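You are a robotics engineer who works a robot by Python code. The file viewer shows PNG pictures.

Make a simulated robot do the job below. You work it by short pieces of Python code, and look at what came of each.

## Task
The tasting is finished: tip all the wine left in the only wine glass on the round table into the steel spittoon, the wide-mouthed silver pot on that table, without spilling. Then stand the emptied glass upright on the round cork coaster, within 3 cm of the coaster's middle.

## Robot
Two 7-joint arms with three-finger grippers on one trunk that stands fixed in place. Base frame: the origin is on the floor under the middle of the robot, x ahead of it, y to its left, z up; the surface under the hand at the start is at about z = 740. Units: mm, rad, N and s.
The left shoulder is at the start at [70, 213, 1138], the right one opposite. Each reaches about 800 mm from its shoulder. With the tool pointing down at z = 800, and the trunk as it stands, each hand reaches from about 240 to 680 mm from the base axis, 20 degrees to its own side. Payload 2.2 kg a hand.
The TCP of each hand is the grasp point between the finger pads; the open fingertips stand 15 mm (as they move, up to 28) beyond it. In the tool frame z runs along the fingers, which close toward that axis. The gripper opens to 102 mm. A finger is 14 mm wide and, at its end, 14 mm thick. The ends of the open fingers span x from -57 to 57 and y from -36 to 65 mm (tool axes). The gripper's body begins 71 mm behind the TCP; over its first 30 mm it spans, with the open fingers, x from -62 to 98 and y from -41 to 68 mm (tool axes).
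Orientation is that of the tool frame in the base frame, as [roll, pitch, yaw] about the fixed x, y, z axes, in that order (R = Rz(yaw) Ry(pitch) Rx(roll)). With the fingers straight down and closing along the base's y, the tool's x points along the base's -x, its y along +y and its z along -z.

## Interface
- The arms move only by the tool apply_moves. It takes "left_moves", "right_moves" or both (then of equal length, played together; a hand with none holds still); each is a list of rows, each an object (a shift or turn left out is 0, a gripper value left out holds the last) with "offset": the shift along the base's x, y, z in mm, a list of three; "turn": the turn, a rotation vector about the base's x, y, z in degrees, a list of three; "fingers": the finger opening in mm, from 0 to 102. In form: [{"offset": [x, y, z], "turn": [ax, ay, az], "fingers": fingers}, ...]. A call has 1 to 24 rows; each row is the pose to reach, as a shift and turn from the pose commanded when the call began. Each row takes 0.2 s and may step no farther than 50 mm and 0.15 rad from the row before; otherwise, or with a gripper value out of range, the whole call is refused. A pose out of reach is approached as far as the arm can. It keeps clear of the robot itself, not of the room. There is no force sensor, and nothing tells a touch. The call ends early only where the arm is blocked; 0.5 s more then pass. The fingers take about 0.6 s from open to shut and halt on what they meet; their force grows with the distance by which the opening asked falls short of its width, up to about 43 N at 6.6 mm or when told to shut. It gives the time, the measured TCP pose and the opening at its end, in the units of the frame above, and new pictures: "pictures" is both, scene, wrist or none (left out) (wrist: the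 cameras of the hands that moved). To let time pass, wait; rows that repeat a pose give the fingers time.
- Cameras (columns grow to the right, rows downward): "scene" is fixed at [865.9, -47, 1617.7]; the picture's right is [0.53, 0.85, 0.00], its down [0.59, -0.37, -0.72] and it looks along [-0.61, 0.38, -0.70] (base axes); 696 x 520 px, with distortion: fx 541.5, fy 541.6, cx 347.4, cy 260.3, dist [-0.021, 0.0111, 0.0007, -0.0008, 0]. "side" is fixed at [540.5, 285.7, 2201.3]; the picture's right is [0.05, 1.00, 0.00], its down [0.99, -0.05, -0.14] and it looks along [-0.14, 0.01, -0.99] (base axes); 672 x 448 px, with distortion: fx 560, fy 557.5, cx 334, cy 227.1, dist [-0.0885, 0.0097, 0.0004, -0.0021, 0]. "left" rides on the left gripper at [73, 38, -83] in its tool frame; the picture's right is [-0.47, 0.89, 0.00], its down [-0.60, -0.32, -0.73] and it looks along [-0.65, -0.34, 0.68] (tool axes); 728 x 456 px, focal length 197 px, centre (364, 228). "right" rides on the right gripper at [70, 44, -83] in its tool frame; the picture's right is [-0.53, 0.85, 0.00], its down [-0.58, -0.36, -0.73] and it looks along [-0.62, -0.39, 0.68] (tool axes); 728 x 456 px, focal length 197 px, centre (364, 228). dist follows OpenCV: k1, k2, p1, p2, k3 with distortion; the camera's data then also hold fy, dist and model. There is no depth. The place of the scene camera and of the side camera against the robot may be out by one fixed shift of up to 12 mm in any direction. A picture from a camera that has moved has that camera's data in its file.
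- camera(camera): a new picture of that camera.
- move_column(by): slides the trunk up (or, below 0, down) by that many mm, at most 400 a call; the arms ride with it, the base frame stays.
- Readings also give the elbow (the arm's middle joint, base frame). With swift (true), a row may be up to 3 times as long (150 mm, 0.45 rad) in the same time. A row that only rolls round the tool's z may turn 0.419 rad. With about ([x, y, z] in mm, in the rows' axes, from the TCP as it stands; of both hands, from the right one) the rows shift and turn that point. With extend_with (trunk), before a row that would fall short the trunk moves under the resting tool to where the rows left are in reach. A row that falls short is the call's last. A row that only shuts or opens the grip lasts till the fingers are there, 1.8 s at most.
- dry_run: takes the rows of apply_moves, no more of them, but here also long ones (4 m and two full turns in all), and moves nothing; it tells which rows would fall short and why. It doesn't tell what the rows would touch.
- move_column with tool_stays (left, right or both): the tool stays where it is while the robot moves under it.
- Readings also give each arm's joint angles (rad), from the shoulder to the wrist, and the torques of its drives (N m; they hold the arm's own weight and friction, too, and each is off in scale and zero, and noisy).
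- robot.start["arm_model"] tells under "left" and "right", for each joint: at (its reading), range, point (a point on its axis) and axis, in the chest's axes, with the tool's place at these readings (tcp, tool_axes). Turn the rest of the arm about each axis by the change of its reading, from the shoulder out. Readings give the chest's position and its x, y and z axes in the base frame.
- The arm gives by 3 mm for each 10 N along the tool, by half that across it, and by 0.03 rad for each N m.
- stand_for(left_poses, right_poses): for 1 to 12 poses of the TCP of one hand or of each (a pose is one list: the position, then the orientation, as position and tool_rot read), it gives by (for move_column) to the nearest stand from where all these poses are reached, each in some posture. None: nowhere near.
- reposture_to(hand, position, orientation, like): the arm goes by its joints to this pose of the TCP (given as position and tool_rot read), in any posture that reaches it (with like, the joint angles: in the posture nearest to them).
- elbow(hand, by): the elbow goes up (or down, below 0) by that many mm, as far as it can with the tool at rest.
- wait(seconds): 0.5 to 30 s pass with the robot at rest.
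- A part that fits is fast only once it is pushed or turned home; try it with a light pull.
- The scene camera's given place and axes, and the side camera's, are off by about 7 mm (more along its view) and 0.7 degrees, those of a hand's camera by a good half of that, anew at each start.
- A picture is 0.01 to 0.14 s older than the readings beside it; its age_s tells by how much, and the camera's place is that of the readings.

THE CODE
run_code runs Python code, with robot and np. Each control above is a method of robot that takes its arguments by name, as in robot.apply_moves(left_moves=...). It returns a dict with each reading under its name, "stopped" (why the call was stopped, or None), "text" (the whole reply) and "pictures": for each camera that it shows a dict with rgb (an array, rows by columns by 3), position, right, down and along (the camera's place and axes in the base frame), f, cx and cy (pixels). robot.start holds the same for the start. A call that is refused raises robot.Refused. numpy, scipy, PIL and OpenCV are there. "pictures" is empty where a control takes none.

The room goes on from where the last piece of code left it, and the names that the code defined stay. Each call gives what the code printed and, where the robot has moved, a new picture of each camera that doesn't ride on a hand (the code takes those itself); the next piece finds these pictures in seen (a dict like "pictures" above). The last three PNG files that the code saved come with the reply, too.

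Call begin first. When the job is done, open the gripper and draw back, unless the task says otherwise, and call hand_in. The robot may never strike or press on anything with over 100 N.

Request:
begin()

```text
The code runs in /workdir/runs/start0.
t: 0.0
left_position: [294.3, 418.7, 1222.8]
left_tool_rot: [3.141, 0.0, 3.14]
left_width: 100.1
left_joint angles: [0.307, 2.199, 0.18, 1.695, 2.283, -1.941, 0.222]
left_joint torques: [4.29, 10.11, 5.39, -3.75, 0.1, -0.07, 0.08]
left_elbow: [42.5, 455.7, 1318.4]
right_position: [410.8, 47.2, 1214.1]
right_tool_rot: [3.141, 0.001, 3.14]
right_width: 99.8
right_joint angles: [2.11, 0.003, -1.292, 1.154, -1.147, 2.011, -1.817]
right_joint torques: [9.27, 3.2, 7.56, -2.47, -0.05, -0.04, 0.01]
right_elbow: [324.6, -187.0, 1295.5]
trunk travel left (down, up): [-675.0, 265.0]
chest position: [0.4, 0.4, 1138.0]
chest axes: [[1.0, -0.0004, 0.0], [0.0004, 1.0, 0.0], [0.0, 0.0, 1.0]]
at 0 s; pictures: scene, side
```

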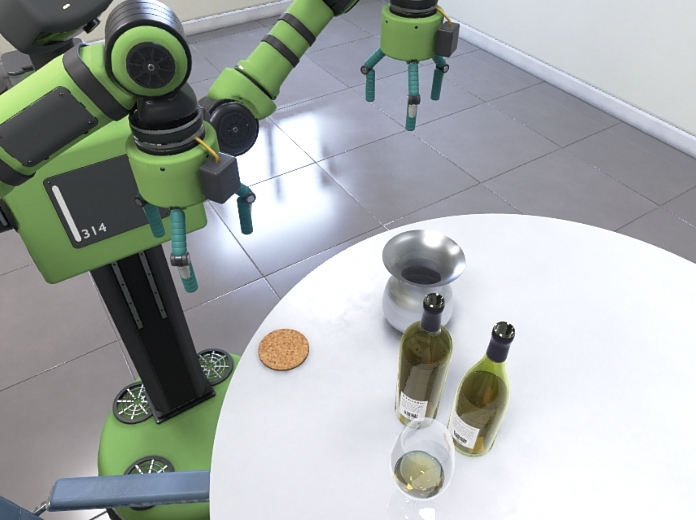

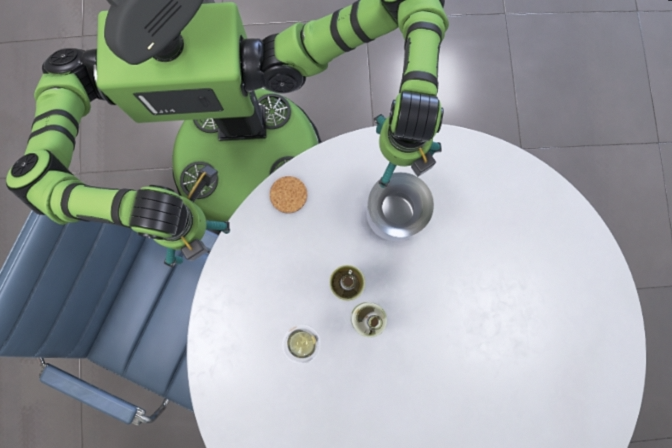

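```python
import cv2, json
from PIL import Image
s=robot.start
for k,v in s.items():
    if k not in('pictures','text'): print(k, v)
for k,v in s['pictures'].items():
    print(k,{a:b for a,b in v.items() if a!='rgb'})
def save(img,name,scale=1,box=None):
    im=Image.fromarray(np.asarray(img).astype(np.uint8))
    if box: im=im.crop(box)
    if scale!=1: im=im.resize((int(im.width*scale),int(im.height*scale)),Image.LANCZOS)
    im.save(name)
l=robot.camera(camera='left'); r=robot.camera(camera='right')
print(l['text'])
for k,v in l['pictures'].items(): print(k,{a:b for a,b in v.items() if a!='rgb'})
save(l['pictures']['left']['rgb'],'l.png',1.5)
save(r['pictures']['right']['rgb'],'r.png',1.5)
save(s['pictures']['scene']['rgb'],'s.png',3,(240,200,560,520))
```

```text
stopped None
t 0.0
left_position [294.3, 418.7, 1222.8]
left_tool_rot [3.141, 0.0, 3.14]
left_width 100.1
left_joint angles [0.307, 2.199, 0.18, 1.695, 2.283, -1.941, 0.222]
left_joint torques [4.29, 10.11, 5.39, -3.75, 0.1, -0.07, 0.08]
left_elbow [42.5, 455.7, 1318.4]
right_position [410.8, 47.2, 1214.1]
right_tool_rot [3.141, 0.001, 3.14]
right_width 99.8
right_joint angles [2.11, 0.003, -1.292, 1.154, -1.147, 2.011, -1.817]
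right_joint torques [9.27, 3.2, 7.56, -2.47, -0.05, -0.04, 0.01]
right_elbow [324.6, -187.0, 1295.5]
trunk travel left (down, up) [-675.0, 265.0]
chest position [0.4, 0.4, 1138.0]
chest axes [[1.0, -0.0004, 0.0], [0.0004, 1.0, 0.0], [0.0, 0.0, 1.0]]
arm_model {'left': {'at': [0.30683, 2.19877, 0.1789, 1.69559, 2.28359, -1.94046, 0.22113], 'range': [[-1.15192, 2.96706], [-0.40143, 2.56563], [-2.56563, 2.56563], [0.03491, 2.51327], [-2.86234, 2.86234], [-2.00713, 2.00713], [-3.00197, 3.00197]], 'point': [[70.0, 146.2, 0.0], [70.0, 213.3, 0.0], [54.0, 286.5, 50.7], [42.2, 454.3, 181.4], [121.4, 458.8, 231.1], [293.6, 420.1, 299.5], [293.6, 420.1, 244.5]], 'axis': [[0.0, -1.0, 0.0], [0.9533, 0.0, 0.302], [0.1774, -0.8092, -0.5601], [0.4102, 0.5781, -0.7054], [-0.9097, 0.2044, -0.3614], [-0.2192, -0.9757, -0.0001], [-0.0001, 0.0, 1.0]], 'slides': [False, False, False, False, False, False, False], 'tcp': [293.6, 420.1, 86.0], 'tool_axes': [[-1.0, -0.0001, -0.0001], [-0.0001, 1.0, 0.0], [0.0001, 0.0, -1.0]]}, 'right': {'at': [2.1094, 0.00384, -1.29207, 1.15384, -1.14668, 2.00992, -1.81759], 'range': [[-1.15192, 2.96706], [-0.40143, 2.56563], [-2.56563, 2.56563], [0.03491, 2.51327], [-2.86234, 2.86234], [-2.00713, 2.00713], [-3.00197, 3.00197]], 'point': [[70.0, -146.2, 0.0], [70.0, -213.3, 0.0], [147.7, -213.6, 46.4], [325.0, -186.8, 161.5], [368.9, -119.9, 210.1], [410.8, 46.2, 290.7], [410.8, 46.2, 235.7]], 'axis': [[0.0, -1.0, 0.0], [0.5129, 0.0, -0.8585], [0.8585, -0.0039, 0.5129], [-0.494, -0.2751, 0.8248], [0.2216, 0.8775, 0.4254], [-0.9696, 0.2449, 0.0], [0.0001, 0.0002, -1.0]], 'slides': [False, False, False, False, False, False, False], 'tcp': [410.8, 46.2, 77.2], 'tool_axes': [[-1.0, 0.0006, -0.0001], [0.0006, 1.0, 0.0002], [0.0001, 0.0002, -1.0]]}}
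scene {'position': array([ 865.9,  -47. , 1617.7]), 'right': array([0.5338, 0.8456, 0.    ]), 'down': array([ 0.5896, -0.3722, -0.7168]), 'along': array([-0.6062,  0.3826, -0.6973]), 'f': 541.5, 'cx': 347.4, 'cy': 260.3, 'fy': 541.6, 'dist': array([-0.021 ,  0.0111,  0.0007, -0.0008,  0.    ]), 'model': 'radial', 'age_s': 0.089}
right {'position': array([ 341.3,   89.9, 1297.8]), 'right': array([5.360e-01, 8.442e-01, 1.000e-04]), 'down': array([ 0.5753, -0.3655,  0.7317]), 'along': array([ 0.6177, -0.3921, -0.6816]), 'f': 196.7, 'cx': 364.0, 'cy': 228.0, 'age_s': 0.088}
left {'position': array([ 221.6,  457.5, 1306.3]), 'right': array([0.4648, 0.8854, 0.0009]), 'down': array([ 0.6051, -0.3184,  0.7297]), 'along': array([ 0.6464, -0.3386, -0.6837]), 'f': 196.7, 'cx': 364.0, 'cy': 228.0, 'age_s': 0.101}
side {'position': array([ 540.5,  285.7, 2201.3]), 'right': array([0.0513, 0.9987, 0.    ]), 'down': array([ 0.9892, -0.0508, -0.1376]), 'along': array([-0.1374,  0.0071, -0.9905]), 'f': 560.0, 'cx': 334.0, 'cy': 227.1, 'fy': 557.5, 'dist': array([-0.0885,  0.0097,  0.0004, -0.0021,  0.    ]), 'model': 'radial', 'age_s': 0.104}
taken
left {'position': array([ 221.6,  457.5, 1306.3]), 'right': array([0.4648, 0.8854, 0.0009]), 'down': array([ 0.6051, -0.3184,  0.7297]), 'along': array([ 0.6464, -0.3386, -0.6837]), 'f': 196.7, 'cx': 364.0, 'cy': 228.0, 'age_s': 0.101}
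at 0 s; pictures: l.png, r.png, s.png
```

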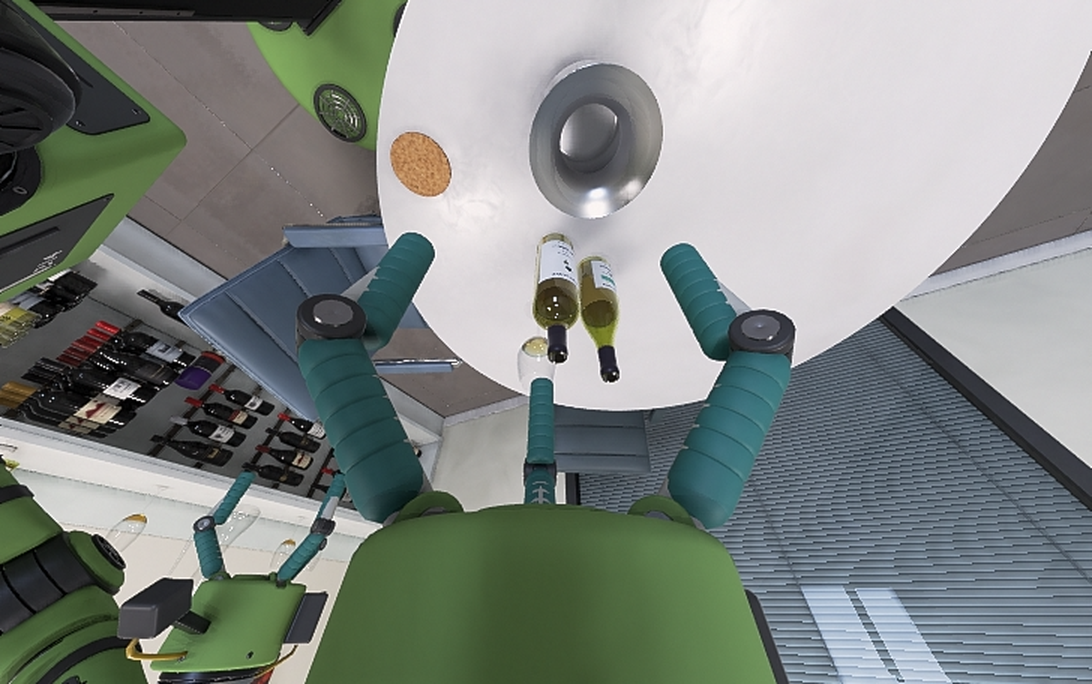

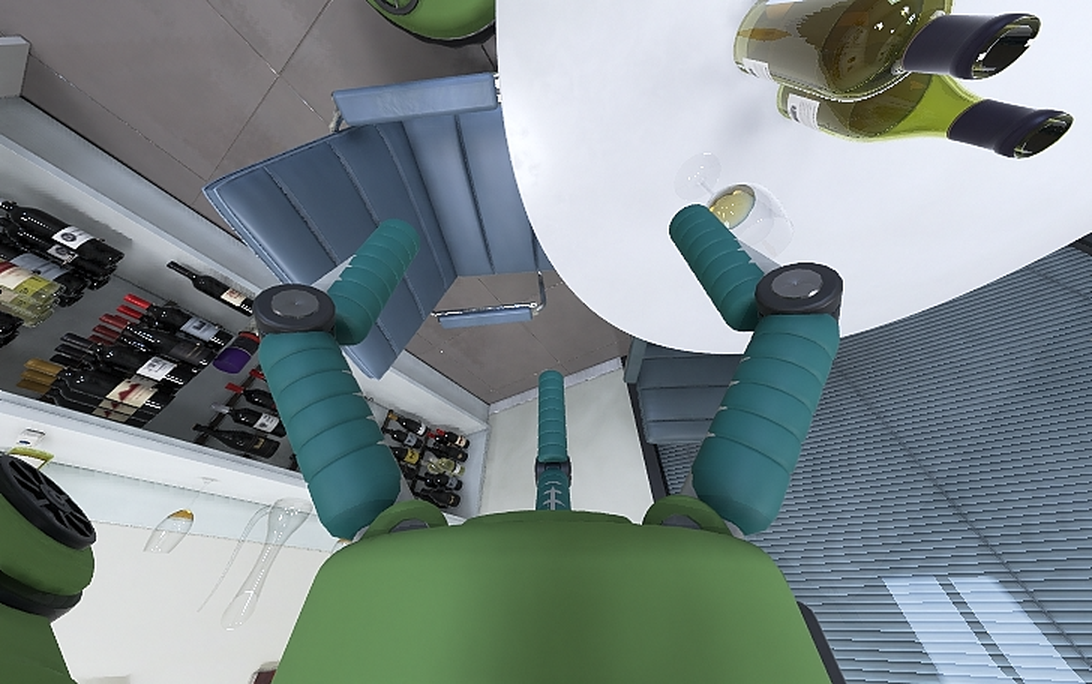

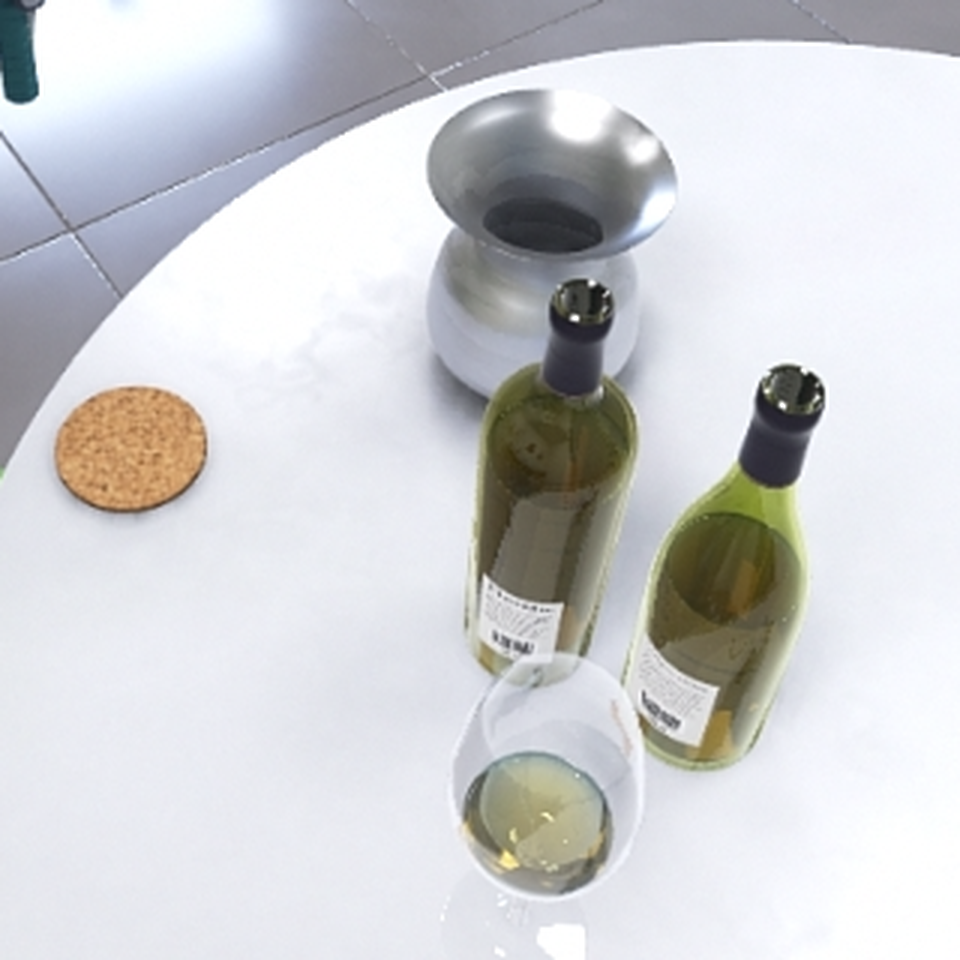

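```python
from scipy.spatial.transform import Rotation as Rot
from scipy.optimize import least_squares
def camR(c): return np.array([c['right'],c['down'],c['along']])
def proj(c,P):
    P=np.atleast_2d(P).astype(float)
    q=(P-c['position'])@camR(c).T
    x=q[:,0]/q[:,2]; y=q[:,1]/q[:,2]
    if 'dist' in c:
        k1,k2,p1,p2,k3=c['dist']; r2=x*x+y*y
        k=1+k1*r2+k2*r2*r2+k3*r2**3
        x,y=x*k+2*p1*x*y+p2*(r2+2*x*x), y*k+p1*(r2+2*y*y)+2*p2*x*y
    return np.c_[c['f']*x+c['cx'], c.get('fy',c['f'])*y+c['cy']]
def ray(c,uv):
    K=np.array([[c['f'],0,c['cx']],[0,c.get('fy',c['f']),c['cy']],[0,0,1.]])
    p=cv2.undistortPoints(np.array([[uv]],float),K,np.array(c.get('dist',np.zeros(5)),float))[0,0]
    d=camR(c).T@np.array([p[0],p[1],1]); return d/np.linalg.norm(d)
def atz(c,uv,z):
    d=ray(c,uv); return c['position']+d*(z-c['position'][2])/d[2]
def tri(*obs):
    A=np.zeros((3,3));b=np.zeros(3)
    for c,uv in obs:
        d=ray(c,uv);M=np.eye(3)-np.outer(d,d);A+=M;b+=M@c['position']
    P=np.linalg.solve(A,b)
    return P,[np.round(proj(c,P)[0]-uv,1) for c,uv in obs]
def zoom(c,box,name,scale=6,grid=10,gain=None,pts=None):
    from PIL import ImageDraw
    a=np.asarray(c['rgb'])[box[1]:box[3],box[0]:box[2]].astype(float)
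    if gain: a=np.clip((a-gain[0])*255/(gain[1]-gain[0]),0,255)
    im=Image.fromarray(a.astype(np.uint8)); im=im.resize((im.width*scale,im.height*scale),Image.BICUBIC)
    d=ImageDraw.Draw(im)
    if grid:
        for u in range((box[0]//grid+1)*grid,box[2],grid):
            X=(u-box[0]+.5)*scale; d.line([(X,0),(X,8)],fill=(255,0,0)); d.text((X+2,8),str(u),fill=(255,0,0))
        for v in range((box[1]//grid+1)*grid,box[3],grid):
            Y=(v-box[1]+.5)*scale; d.line([(0,Y),(8,Y)],fill=(255,0,0)); d.text((10,Y-4),str(v),fill=(255,0,0))
    if pts is not None:
        for u,v in pts:
            X=(u-box[0]+.5)*scale;Y=(v-box[1]+.5)*scale; d.ellipse([X-1,Y-1,X+1,Y+1],fill=(255,0,0))
    im.save(name)
S0=s['pictures']
zoom(S0['scene'],(370,400,480,520),'a.png',8,gain=(130,255))
zoom(S0['side'],(260,250,410,380),'b.png',7,gain=(100,255))
zoom(S0['right'],(430,80,550,190),'c.png',8,gain=(130,255))
print('coaster',tri((S0['scene'],(283.7,349)),(S0['side'],(288.5,194.5)),(S0['left'],(280.5,109))))
print('spit',tri((S0['scene'],(424,257.5)),(S0['side'],(400,205.5)),(S0['left'],(397,93))))
print('b1',tri((S0['scene'],(434,300)),(S0['side'],(347.5,282)),(S0['left'],(372,237))))
print('b2',tri((S0['scene'],(504,329.5)),(S0['side'],(374,322)),(S0['left'],(407,251))))
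```

```text
coaster (array([254.29425275, 189.22933761, 746.55773439]), [array([-0.5,  0.4]), array([3.5, 3.2]), array([-5.1, -1.6])])
spit (array([322.55135048, 460.77463082, 914.99414618]), [array([-2.2, -0.2]), array([4.1, 1.4]), array([-3.7,  1.3])])
b1 (array([ 499.5745693 ,  324.28055839, 1044.63160792]), [array([-2.7,  0.4]), array([4.2, 1.5]), array([-2.6,  0.6])])
b2 (array([ 586.14211286,  373.2008728 , 1039.68542605]), [array([-4.9, -0.7]), array([3.7, 2.4]), array([-1.3,  0.3])])
at 0 s; pictures: a.png, b.png, c.png
```

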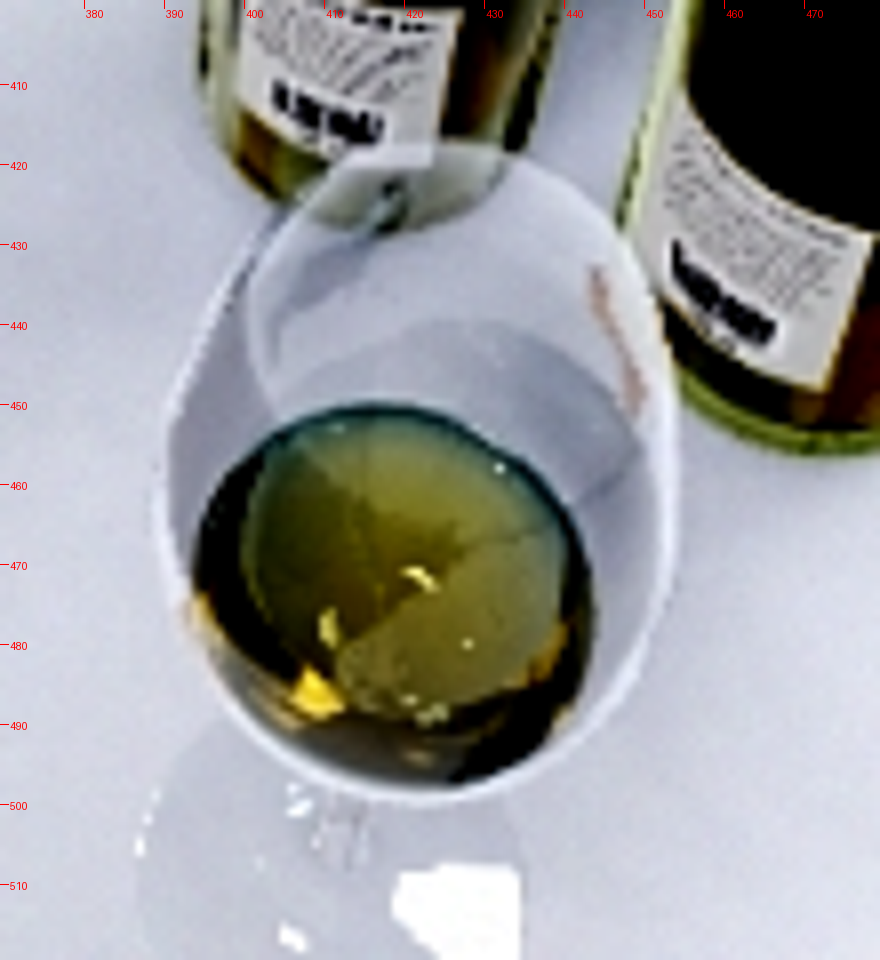

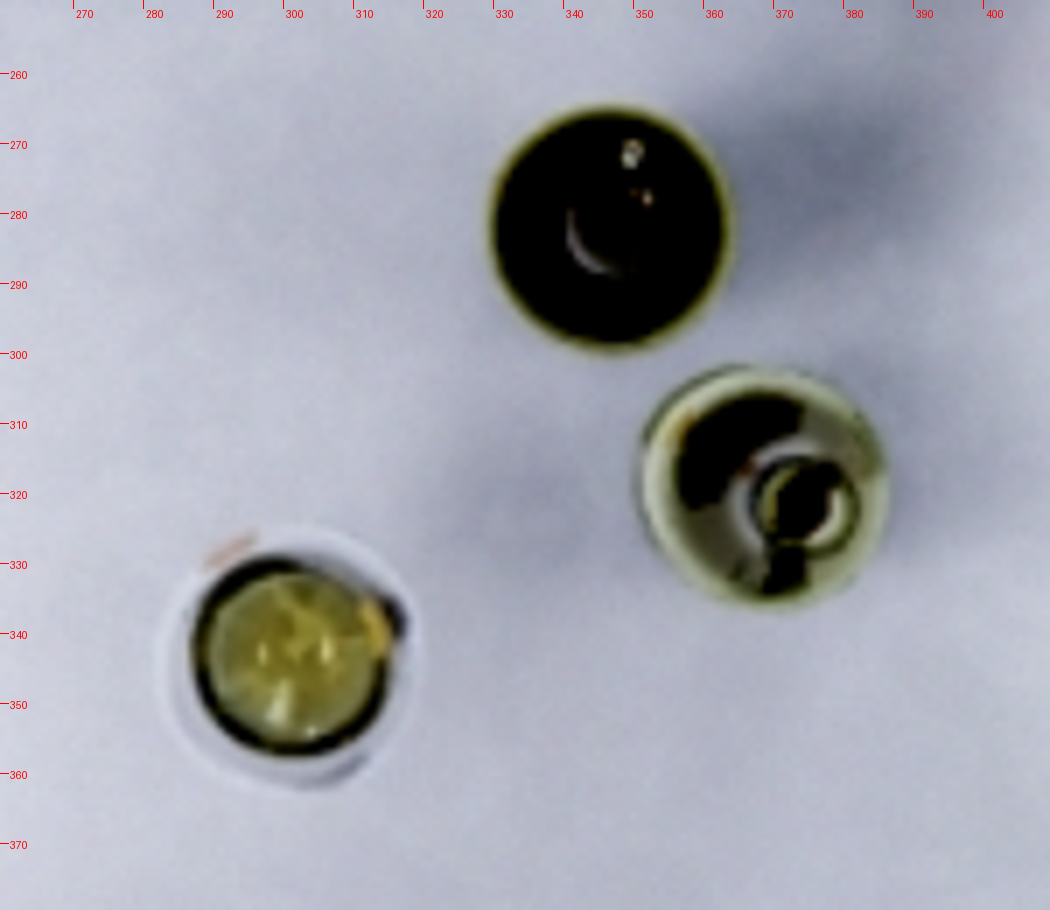

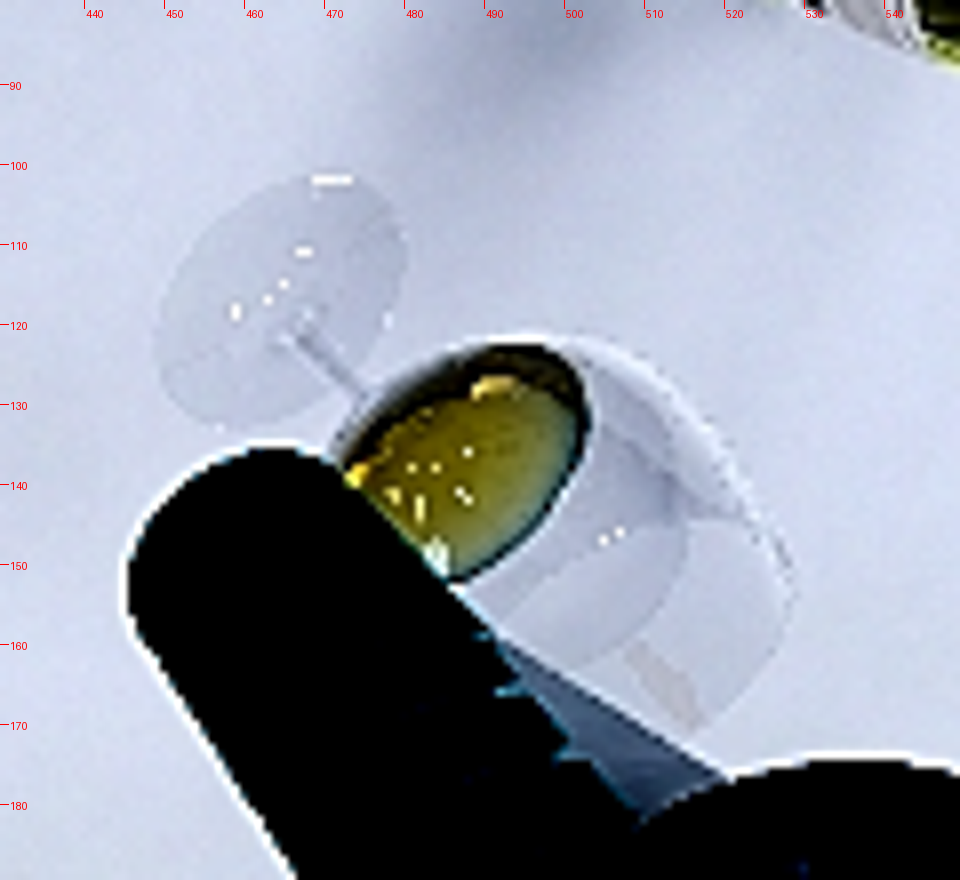

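```python
print('foot',tri((S0['scene'],(410.5,510)),(S0['right'],(464.5,117))))
print('wine',tri((S0['scene'],(418.5,471)),(S0['side'],(301,343)),(S0['right'],(487,139))))
print('rim',tri((S0['scene'],(425.7,440.5)),(S0['side'],(300.5,344)),(S0['right'],(514,158))))
for uv in [(188,340),(230,220),(290,160),(430,125),(645,340),(203,440)]: print('table',atz(S0['side'],uv,740).round())
AM=s['arm_model']
def fk(hand,q,cz=1138.):
    m=AM[hand]; T=np.eye(4); pts=[]
    for i in range(7):
        a=np.array(m['axis'][i]);a=a/np.linalg.norm(a);p=np.array(m['point'][i])
        pts.append(T[:3,:3]@p+T[:3,3]+[0,0,cz])
        R=Rot.from_rotvec(a*(q[i]-m['at'][i])).as_matrix()
        Ti=np.eye(4);Ti[:3,:3]=R;Ti[:3,3]=p-R@p;T=T@Ti
    P=T[:3,:3]@np.array(m['tcp'])+T[:3,3]+[0,0,cz]
    R=T[:3,:3]@np.array(m['tool_axes']).T
    return P,R,np.array(pts)
def Rtool(az,pitch=0,roll=0):
    az,pitch=np.radians([az,pitch])
    z=np.array([np.cos(az)*np.cos(pitch),np.sin(az)*np.cos(pitch),-np.sin(pitch)])
    x=np.array([np.cos(az)*np.sin(pitch),np.sin(az)*np.sin(pitch),np.cos(pitch)])
    R=np.c_[x,np.cross(z,x),z]
    return R@Rot.from_euler('z',roll,degrees=True).as_matrix()
def rpy(R): return Rot.from_matrix(R).as_euler('xyz')
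def Rof(r): return Rot.from_euler('xyz',r).as_matrix()
def ik(hand,P,R,q0,cz=1138.,w=0.5,ez=None):
    lo,hi=np.array(AM[hand]['range']).T
    def f(q):
        p,r,pts=fk(hand,q,cz)
        e=[p-P,200*Rot.from_matrix(r@R.T).as_rotvec(),w*(q-q0)]
        if ez is not None: e.append([0.1*(pts[3][2]-ez)])
        return np.concatenate(e)
    o=least_squares(f,np.clip(q0,lo+.03,hi-.03),bounds=(lo+.02,hi-.02))
    return o.x,np.linalg.norm(o.fun[:6])
np.set_printoptions(precision=2,suppress=True,linewidth=150)
rng=np.random.default_rng(0)
lo,hi=np.array(AM['right']['range']).T
for name,P,R in [('grasp',[640,215,790],Rtool(45,10)),('pour0',[215,350,900],Rtool(135,10)),('pour1',[225,360,1060],Rtool(135,10,125)),('place',[254,189,795],Rtool(90,10))]:
    print(name)
    for i in range(12):
        q,e=ik('right',np.array(P),R,rng.uniform(lo,hi),w=0.05)
        if e<2: print('  ',q,fk('right',q)[2][3].round())
```

```text
foot (array([633.3345098 , 217.42940431, 734.52935088]), [array([-0.7,  0.4]), array([ 0.5, -0.2])])
wine (array([629.55998397, 211.99977828, 879.01329141]), [array([-5. , -1.2]), array([3.2, 1.4]), array([-1.1,  1.3])])
rim (array([628.17060563, 216.58829164, 968.34387104]), [array([-4. , -4.2]), array([3.7, 2.5]), array([-4.4,  1.7])])
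table [614. -95. 740.]
table [305.  23. 740.]
table [149. 188. 740.]
table [ 70. 572. 740.]
table [ 683. 1105.  740.]
table [869. -64. 740.]
grasp
pour0
pour1
place
   [ 0.65  0.36 -1.7   1.8   2.35  0.02  1.4 ] [ 244. -292.  903.]
   [ 0.59  0.36 -1.62  1.8  -1.92  0.05 -0.65] [ 231. -293.  894.]
   [ 0.08  0.24 -1.02  1.8  -1.82  0.58 -1.16] [ 108. -260.  841.]
   [ 0.61  0.36 -1.66  1.8  -2.31  0.02 -0.24] [ 237. -293.  898.]
   [ 0.6   0.36 -1.63  1.8   1.13 -0.04  2.59] [ 233. -293.  895.]
   [-0.06  0.13 -0.85  1.8   1.26 -0.76  1.9 ] [  70. -232.  836.]
   [ 0.65  0.36 -1.7   1.8  -0.89 -0.03 -1.64] [ 244. -292.  903.]
   [ 0.15  0.27 -1.1   1.8   1.35 -0.5   2.01] [ 126. -270.  846.]
   [ 0.02  0.2  -0.95  1.8  -1.84  0.65 -1.2 ] [  93. -250.  838.]
   [ 0.63  0.36 -1.67  1.8  -2.84  0.02  0.3 ] [ 239. -293.  900.]
at 0 s; pictures: none, as the robot has not moved
```

```python
print('chest BR',tri((S0['scene'],(48,282)),(S0['side'],(135,121))))
print('chest BL',tri((S0['scene'],(207,228)),(S0['side'],(252,117)),(S0['left'],(124,95))))
print('chair back top near',tri((S0['right'],(137,127)),(S0['left'],(121,208))))
print('chair back far',tri((S0['right'],(250,252)),(S0['side'],(-5,355))))
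print('armrest',tri((S0['right'],(222,65)),(S0['scene'],(52,490)),(S0['left'],(189,153))))
G=np.array([632,215,790.])
for name,P,R in [('grasp45',G,Rtool(45,10)),('grasp30',G,Rtool(30,10)),('pour0',[215,350,900],Rtool(135,10)),('pour1',[225,360,1060],Rtool(135,10,125)),('place',[254,189,795],Rtool(90,10))]:
  for cz in (1138,1080,1030,980,930):
    out=[]
    for i in range(6):
        q,e=ik('right',np.array(P),R,rng.uniform(lo,hi),cz=cz,w=0.05)
        out.append((e,q))
    e,q=min(out,key=lambda a:a[0])
    print(name,cz,round(e,1),q,fk('right',q,cz)[2][3].round())
```

```text
chest BR (array([ 107.98, -138.5 ,  994.22]), [array([-3.1, -0.2]), array([2. , 0.6])])
chest BL (array([122.18, 127.93, 991.47]), [array([-0.8,  1.3]), array([2.4, 4.3]), array([-13.4,  -5.6])])
chair back top near (array([ 221.61, -409.77,  842.36]), [array([5.9, 1.2]), array([-4.4, -0.1])])
chair back far (array([ 611.38, -532.55,  890.39]), [array([5.2, 0.2]), array([-4.1, -5.4])])
armrest (array([ 214.51, -286.09,  601.84]), [array([2.5, 2. ]), array([2.7, 0.9]), array([-3.7, -1. ])])
grasp45 1138 4.8 [ 0.93 -0.38 -1.57  0.24 -2.13 -0.33  0.14] [286. -74. 977.]
grasp45 1080 0.0 [ 0.72 -0.28 -0.77  0.77 -2.25  0.1  -0.59] [ 273. -110.  880.]
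grasp45 1030 0.0 [ 0.62 -0.38 -0.46  0.98  0.57 -0.36  2.55] [251. -89. 821.]
grasp45 980 0.0 [ 1.55 -0.13 -2.14  1.12 -0.41 -0.51 -0.77] [ 366. -151.  959.]
grasp45 930 0.0 [ 1.45 -0.01 -1.75  1.21 -0.09 -0.45 -1.44] [ 368. -182.  887.]
grasp30 1138 7.6 [ 0.89 -0.38 -1.57  0.41 -1.09 -0.45 -0.88] [279. -74. 969.]
grasp30 1080 0.0 [ 0.75 -0.31 -1.02  0.77 -0.91 -0.39 -1.68] [272. -98. 886.]
grasp30 1030 0.0 [ 1.04 -0.17 -1.5   0.98 -0.44 -0.65 -1.55] [ 323. -133.  883.]
grasp30 980 0.0 [ 1.72 -0.38 -2.46  1.12  0.1  -0.79 -0.69] [344. -84. 998.]
grasp30 930 0.0 [ 0.97 -0.19 -1.09  1.22 -0.21 -0.75 -2.17] [ 318. -132.  777.]
pour0 1138 6.7 [ 0.97 -0.38 -1.57  0.99  2.41 -0.92  1.56] [292. -74. 985.]
pour0 1080 1.3 [ 1.12 -0.38 -1.57  1.09  2.5  -0.88  1.66] [312. -74. 962.]
pour0 1030 0.0 [ 1.29 -0.38 -1.6   1.16  2.67 -0.82  1.69] [329. -76. 955.]
pour0 980 0.0 [ 1.28 -0.38 -1.41  1.21  2.42 -0.87  1.92] [329. -75. 906.]
pour0 930 0.0 [ 1.44 -0.38 -1.41  1.22 -0.58  0.84 -1.19] [338. -75. 899.]
pour1 1138 6.2 [ 1.43 -0.38 -1.57  1.17  2.76 -0.8  -2.37] [ 337.  -74. 1101.]
pour1 1080 6.0 [ 1.63 -0.38 -1.57  1.18 -0.19  0.79  0.78] [ 339.  -74. 1095.]
pour1 1030 6.7 [ 1.79 -0.38 -1.57  1.16 -0.03  0.81  0.78] [ 333.  -74. 1088.]
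pour1 980 8.4 [ 1.94 -0.38 -1.57  1.11  0.12  0.85  0.8 ] [ 321.  -74. 1077.]
pour1 930 11.8 [ 2.08 -0.38 -1.57  1.04  0.23  0.9   0.83] [ 306.  -74. 1060.]
place 1138 0.0 [ 0.06  0.23 -1.    1.8   1.32 -0.6   1.97] [ 104. -257.  840.]
place 1080 0.0 [ 0.56  0.38 -1.49  1.99  0.75 -0.25  2.98] [ 227. -300.  836.]
place 1030 0.0 [-0.2  -0.11 -0.67  2.13  0.91 -1.19  2.16] [  32. -161.  734.]
place 980 0.0 [ 0.67  0.35 -1.37  2.24 -2.52  0.54  0.16] [ 257. -290.  754.]
place 930 0.0 [ 0.3   0.08 -0.95  2.33  0.81 -1.04  2.88] [ 176. -215.  646.]
at 0 s; pictures: none, as the robot has not moved
```

```python
ims=[];imsl=[]
CL={}
for w in (60,35,15,0):
    o=robot.apply_moves(left_moves=[{'fingers':w}]*2,right_moves=[{'fingers':w}]*2,pictures='both')
    CL[w]=o
    print(w,o['left_width'],o['right_width'],list(o['pictures']))
    a=o['pictures']['scene']['rgb']
    ims.append(np.vstack([a[110:330,100:280],np.asarray(a[0:220,320:500])]))
    imsl.append(o['pictures']['left']['rgb'][60:400,170:560])
save(np.hstack(ims),'a.png',2)
save(np.vstack([np.hstack(imsl[:2]),np.hstack(imsl[2:])]),'b.png',1.5)
```

```text
60 57.5 58.2 ['scene', 'right', 'left']
35 32.5 33.1 ['scene', 'right', 'left']
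15 12.8 13.3 ['scene', 'right', 'left']
0 0.1 0.1 ['scene', 'right', 'left']
at 3 s; pictures: scene, side, a.png, b.png
```

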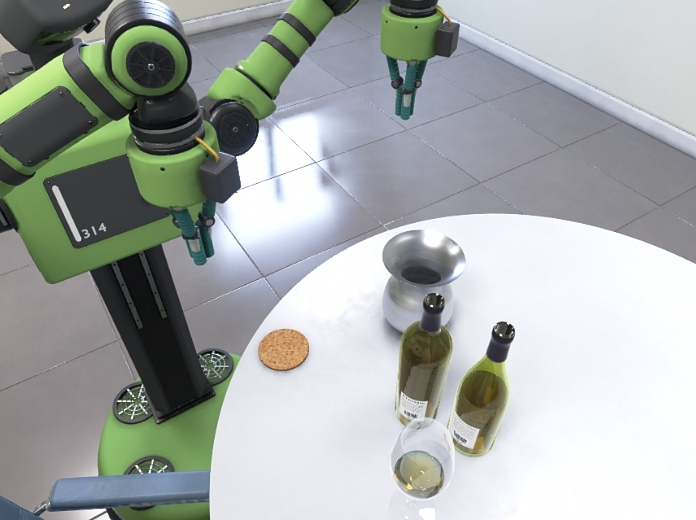

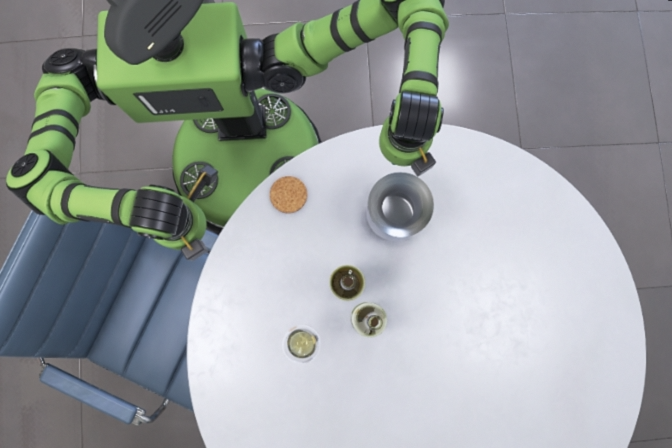

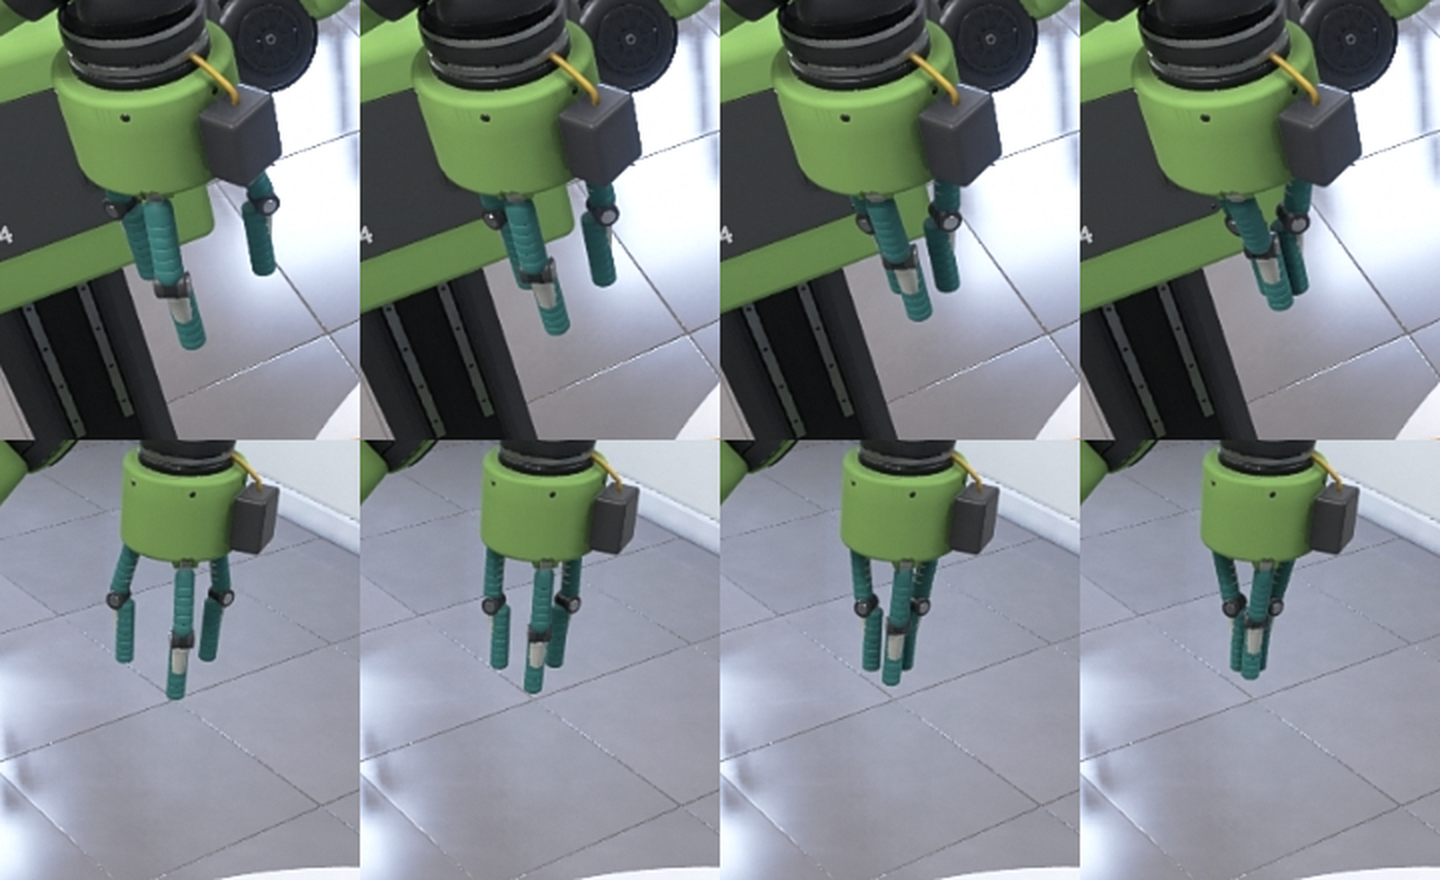

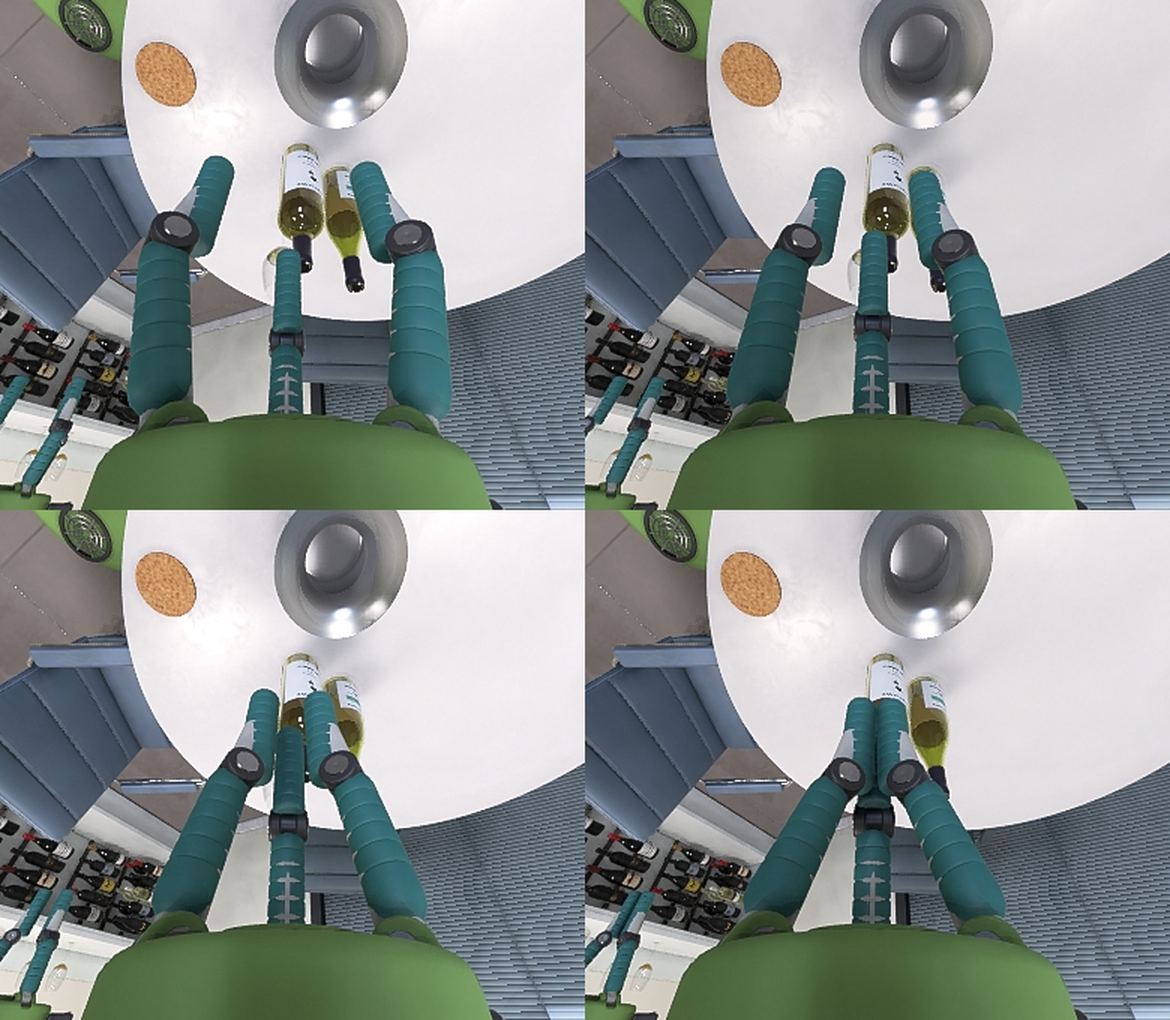

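```python
lo,hi=np.array(AM['left']['range']).T
for name,P,R,czs in [('pre',[500,180,840],Rtool(15,8,-120),(1138,)),('grasp',[632,215,805],Rtool(15,8,-120),(1138,1200)),('over',[480,450,1140],Rtool(10,8,-120),(1138,1300,1400)),('pour0',[322,625,940],Rtool(0,8,-70),(1138,1300)),('pour1',[322,580,1060],Rtool(0,8,10),(1138,1300)),('place',[254,189,810],Rtool(-55,8,-120),(1138,1250))]:
  for cz in czs:
    print(name,cz)
    out=[]
    for i in range(10):
        q,e=ik('left',np.array(P),R,rng.uniform(lo,hi),cz=cz,w=0.05)
        if e<1: out.append(q)
    for q in sorted(out,key=lambda q:q[2])[:10]: print('   ',q,fk('left',q,cz)[2][3].round())
```

```text
pre 1138
    [ 1.43  0.38 -2.49  2.   -0.1  -1.93  1.44] [ 350.  309. 1074.]
    [-0.11  0.27 -0.53  2.    2.08  0.92 -2.98] [ 64. 279. 842.]
    [-0.27 -0.21 -0.15  2.    2.11  0.44  2.87] [ 18. 146. 847.]
grasp 1138
    [ 0.83  0.58 -1.52  1.45 -0.6  -1.22  0.9 ] [269. 355. 959.]
    [ 0.77  0.58 -1.43  1.45 -0.64 -1.18  0.86] [261. 354. 949.]
    [ 0.58  0.52 -1.12  1.45 -0.77 -1.07  0.7 ] [231. 342. 916.]
    [ 0.39  0.4  -0.77  1.45 -0.9  -0.89  0.52] [197. 312. 882.]
    [ 0.21 -0.38  0.3   1.45 -0.69 -0.12 -0.77] [155. 109. 867.]
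grasp 1200
    [ 0.69  0.46 -1.41  1.18 -0.79 -1.09  1.02] [254. 320. 984.]
    [ 0.45  0.36 -0.94  1.18 -1.05 -0.89  0.83] [212. 299. 946.]
    [ 0.33  0.25 -0.65  1.18  1.92  0.73 -2.41] [189. 272. 927.]
    [ 0.22 -0.22  0.16  1.18  1.02  0.21 -2.29] [161. 151. 918.]
    [ 0.27 -0.38  0.44  1.18  2.84 -0.13  1.93] [170. 112. 932.]
    [ 0.27 -0.38  0.44  1.18  2.84 -0.13  1.93] [170. 112. 932.]
    [ 0.27 -0.38  0.44  1.18  2.84 -0.13  1.93] [170. 112. 932.]
over 1138
    [ 2.58  1.96 -2.23  2.32  0.63 -0.86 -0.26] [  35.  501. 1049.]
    [ 2.39  1.92 -2.09  2.32 -2.54  0.81  2.98] [  27.  505. 1071.]
    [ 2.39  1.92 -2.09  2.32 -2.54  0.81  2.98] [  27.  505. 1071.]
    [ 2.16  1.88 -1.91  2.32  0.55 -0.76 -0.05] [  20.  509. 1093.]
    [ 1.13  1.9  -1.1   2.32 -2.84  0.62 -2.72] [   8.  507. 1182.]
    [ 1.13  1.9  -1.1   2.32 -2.84  0.62 -2.72] [   8.  507. 1182.]
    [ 0.58  0.27  0.74  2.32 -2.61  1.63  1.8 ] [244. 312. 910.]
    [ 0.9  -0.02  0.93  2.32 -2.84  1.82  1.37] [317. 229. 964.]
    [-0.74  1.22  1.04  2.32  0.6  -0.81 -0.17] [  27.  505. 1070.]
    [ 2.31 -0.17  2.04  2.32  2.55  1.54 -0.15] [ 301.  187. 1332.]
over 1300
    [ 2.19  1.91 -2.55  2.21 -0.41 -0.6   0.65] [  14.  503. 1231.]
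    [ 0.69  1.74 -1.3   2.21 -0.65 -0.81  1.17] [  61.  515. 1323.]
    [ 0.69  1.74 -1.3   2.21 -0.65 -0.81  1.17] [  61.  515. 1323.]
    [-0.21  1.92 -0.58  2.21 -0.71 -0.99  1.47] [ 112.  502. 1382.]
    [-0.55  0.88  0.47  2.21  0.09 -0.53 -0.15] [  -2.  455. 1132.]
    [-0.81  1.14  0.52  2.21  2.84  0.56 -2.69] [   6.  493. 1204.]
    [-0.24  0.45  0.57  2.21  0.59 -0.72 -1.03] [  32.  358. 1037.]
    [ 2.95  1.23  2.55  2.21  2.43  0.99 -1.68] [ 110.  503. 1380.]
over 1400
    [ 1.08  1.51 -1.94  1.98 -0.92 -0.96  1.37] [ 104.  513. 1370.]
    [ 0.93  1.52 -1.79  1.98 -0.92 -0.95  1.36] [ 102.  513. 1369.]
    [ 0.46  1.52 -1.31  1.98 -0.92 -0.93  1.34] [  97.  513. 1364.]
    [ 0.09  1.5  -0.91  1.98 -0.92 -0.91  1.32] [  91.  513. 1359.]
    [-0.46  0.68  0.28  1.98 -0.21 -0.29 -0.09] [  -8.  410. 1183.]
    [-0.29  0.31  0.5   1.98  0.75 -0.43 -1.37] [  13.  317. 1121.]
    [ 2.94  1.66  2.55  1.98 -0.93 -0.88  1.29] [  84.  512. 1353.]
    [ 1.64  0.17  2.55  1.98 -0.12 -1.8   2.64] [ 365.  280. 1398.]
pour0 1138
    [ 2.14  2.39 -2.13  1.59  2.66 -0.64  2.77] [ -92.  438. 1015.]
    [-0.24  1.96 -1.31  1.59 -1.53 -1.4   1.57] [  98.  503. 1221.]
    [-0.61  2.01 -1.14  1.59 -1.38 -1.57  1.59] [ 140.  497. 1217.]
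    [-1.09  2.14 -0.99  1.59 -1.11 -1.84  1.69] [ 204.  480. 1190.]
    [ 2.31  1.08  2.09  1.59 -1.27 -1.69  1.62] [ 168.  491. 1209.]
    [ 2.28  1.07  2.1   1.59 -1.25 -1.71  1.63] [ 173.  490. 1207.]
pour0 1300
    [ 0.82  1.32 -2.55  1.06 -1.38 -1.5   1.58] [ 120.  501. 1221.]
    [ 2.6   2.46 -2.49  1.06 -0.49  0.9  -0.76] [ -26.  416. 1096.]
    [ 0.21  1.4  -1.69  1.06 -1.63 -1.34  1.57] [  84.  506. 1221.]
    [ 0.14  1.4  -1.59  1.06 -1.65 -1.33  1.57] [  80.  506. 1221.]
    [ 0.04  1.4  -1.46  1.06  1.46  1.31 -1.57] [  76.  506. 1220.]
    [-0.06  1.4  -1.33  1.06 -1.72 -1.29  1.58] [  72.  505. 1220.]
    [-0.51  0.64  0.71  1.06 -0.59  0.93 -0.71] [ -22.  409. 1088.]
    [ 2.95  1.75  1.99  1.06 -1.76 -1.26  1.58] [  66.  505. 1219.]
    [ 2.95  1.75  1.99  1.06  1.38  1.26 -1.56] [  66.  505. 1219.]
    [ 0.45  0.45  2.    1.06 -2.4   1.82 -0.65] [ 173.  368. 1061.]
pour1 1138
    [ 1.35  2.36 -1.7   1.96  0.41  0.45 -2.21] [-119.  446. 1177.]
    [ 1.24  2.35 -1.68  1.96  0.6   0.49 -2.37] [-112.  448. 1197.]
    [-0.05  2.37 -1.43  1.96 -1.55 -1.36  0.24] [  85.  444. 1333.]
    [-0.73  0.63  1.36  1.96 -1.27  0.9  -0.89] [-76. 414. 964.]
    [-1.13  0.7   1.36  1.96 -0.88  0.59 -1.13] [-120.  429. 1042.]
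    [-1.13  0.7   1.36  1.96 -0.88  0.59 -1.13] [-120.  429. 1042.]
    [-1.13  0.7   1.36  1.96  2.26 -0.59  2.01] [-120.  429. 1042.]
    [ 2.82  0.74  1.75  1.96 -1.43 -1.57  0.26] [ 139.  438. 1329.]
pour1 1300
    [ 2.14  2.46 -2.27  1.71 -0.36  0.54 -1.96] [-106.  421. 1167.]
    [ 1.26  2.   -2.23  1.71 -2.01 -0.85  0.09] [ -34.  497. 1315.]
    [ 0.39  1.86 -1.71  1.71 -1.67 -1.18 -0.01] [  44.  510. 1352.]
    [ 0.32  1.86 -1.66  1.71 -1.65 -1.21 -0.02] [  50.  511. 1354.]
    [ 0.51  0.26  1.79  1.71  0.95 -1.99  1.59] [ 203.  319. 1049.]
    [ 2.23  1.14  2.24  1.71 -1.28 -1.67  0.03] [ 166.  496. 1351.]
    [ 1.89  0.99  2.33  1.71 -1.07 -1.88  0.12] [ 217.  477. 1327.]
    [ 1.81  0.95  2.34  1.71  2.14  1.94 -2.98] [ 230.  470. 1318.]
place 1138
    [ 1.09  1.36 -2.55  2.1  -2.14 -0.94  1.65] [ 129.  505. 1080.]
    [-0.23  1.43 -1.1   2.1   0.75  0.76 -1.29] [  68.  508. 1069.]
    [-0.83  0.24  0.39  2.1  -1.18  1.15  0.36] [-126.  296.  922.]
    [-0.64 -0.11  0.64  2.1  -1.42  1.56  0.47] [-91. 199. 882.]
    [-0.49 -0.27  0.81  2.1  -1.53  1.78  0.5 ] [-52. 154. 867.]
    [-0.34 -0.38  0.98  2.1   1.51 -1.98 -2.65] [-11. 123. 860.]
    [-0.34 -0.38  0.98  2.1   1.51 -1.98 -2.65] [-11. 123. 860.]
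place 1250
    [ 0.52  1.08 -2.07  1.62  0.97  1.08 -1.4 ] [ 140.  467. 1099.]
    [ 0.45  1.09 -1.97  1.62  0.92  1.05 -1.38] [ 130.  469. 1099.]
    [-0.03  1.11 -1.32  1.62  0.6   0.89 -1.17] [  72.  471. 1090.]
    [-0.34  1.03 -0.88  1.62 -2.84 -0.81  2.19] [  29.  461. 1080.]
at 3 s; pictures: none, as the robot has not moved
```

```python
ST={'o':o}
CMD={}
def upd(o):
    if 'left_position' in o: ST['o']=o
    return o
def pose(h):
    o=ST['o']; return np.array(o[h+'_position'],float),Rof(o[h+'_tool_rot'])
def show(h):
    o=ST['o']; P,R=pose(h)
    print(h,'P',P,'z',np.round(R[:,2],3),'w',o[h+'_width'],'q',o[h+'_joint angles'],'elbow',o[h+'_elbow'],'cz',o['chest position'][2],'stopped',o['stopped'],'t',o['t'])
def sync(h): CMD[h]=pose(h)
def rows_for(h,poses,fingers=None):
    P0,R0=CMD[h]; rows=[]
    for P,R in poses:
        r={'offset':[float(x) for x in P-P0],'turn':[float(x) for x in Rot.from_matrix(R@R0.T).as_rotvec(degrees=True)]}
        if fingers is not None: r['fingers']=fingers
        rows.append(r)
    return rows
def line(h,P,R=None,n=None,v=30,w=0.1):
    P0,R0=CMD[h]; P=np.array(P,float); R=R0 if R is None else R
    rv=Rot.from_matrix(R@R0.T).as_rotvec()
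    if n is None: n=int(min(24,max(3,np.ceil(1.57*max(np.linalg.norm(P-P0)/v,np.linalg.norm(rv)/w)))))
    ss=[.5-.5*np.cos(np.pi*(i+1)/n) for i in range(n)]
    return [(P0+(P-P0)*a,Rot.from_rotvec(rv*a).as_matrix()@R0) for a in ss]
def play(h,poses,fingers=None,pictures='both',dry=False):
    rows=rows_for(h,poses,fingers)
    if dry:
        o=robot.dry_run(**{h+'_moves':rows}); print(o['text']); return o
    o=upd(robot.apply_moves(**{h+'_moves':rows},pictures=pictures))
    CMD[h]=poses[-1]
    P,R=pose(h); e=P-CMD[h][0]; er=Rot.from_matrix(R@CMD[h][1].T).as_rotvec(degrees=True)
    show(h); print('   err',e,er)
    if o['stopped'] or np.linalg.norm(e)>6: print(o['text']); 
    return o
def go(h,P,R=None,**k):
    a={x:k.pop(x) for x in('n','v','w') if x in k}
    return play(h,line(h,P,R,**a),**k)
def cam(c): return robot.camera(camera=c)['pictures'][c]
sync('left');sync('right')
Ro=Rtool(70,0,-32)
for P in ([540,-30,1130],[570,46,860]):
    q,e=ik('right',np.array(P),Ro,np.array([1.2,0.6,-1.5,1.4,0,-1,-1.]),w=0.5); print(e,q,fk('right',q)[2][3])
o=robot.dry_run(right_moves=rows_for('right',[(np.array([540,-30,1130.]),Ro),(np.array([570,46,860.]),Ro)]));print(o['text'])
```

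```text
0.0032360647652701514 [ 1.36  0.9  -1.32  1.84 -0.45  0.33 -1.76] [ 275.59 -432.78 1100.98]
0.00576392280717415 [ 1.46  0.22 -2.55  1.19 -1.66 -1.01 -0.3 ] [ 363.55 -262.4  1081.19]
every row is in reach
at 3 s; pictures: scene, side
```

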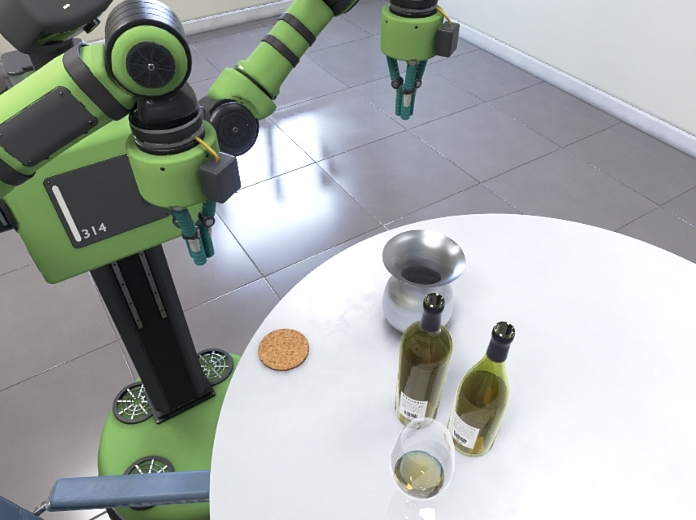

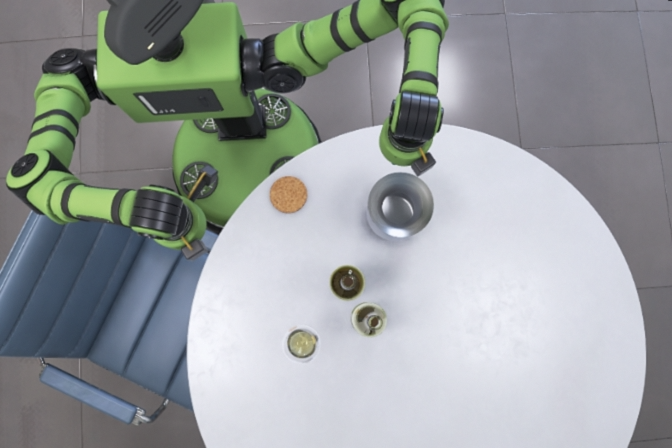

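```python
P0,R0=CMD['right']
print(Rot.from_matrix(Ro@R0.T).as_rotvec(degrees=True))
o=go('right',[540,-30,1150],Ro,n=24,fingers=100)
V=[o['pictures']['right']]
save(o['pictures']['right']['rgb'],'r.png',1.5)
```

```text
[ 90.7   31.26 -60.29]
right P [ 540.2  -32.6 1150.3] z [0.34 0.94 0.  ] w 97.8 q [1.271, 0.878, -1.134, 1.841, -0.766, 0.396, -1.457] elbow [275.9, -426.5, 1089.4] cz 1138.3 stopped None t 8.4
   err [ 0.2 -2.6  0.3] [ 0.14  0.05 -0.04]
at 8 s; pictures: scene, side, r.png
```

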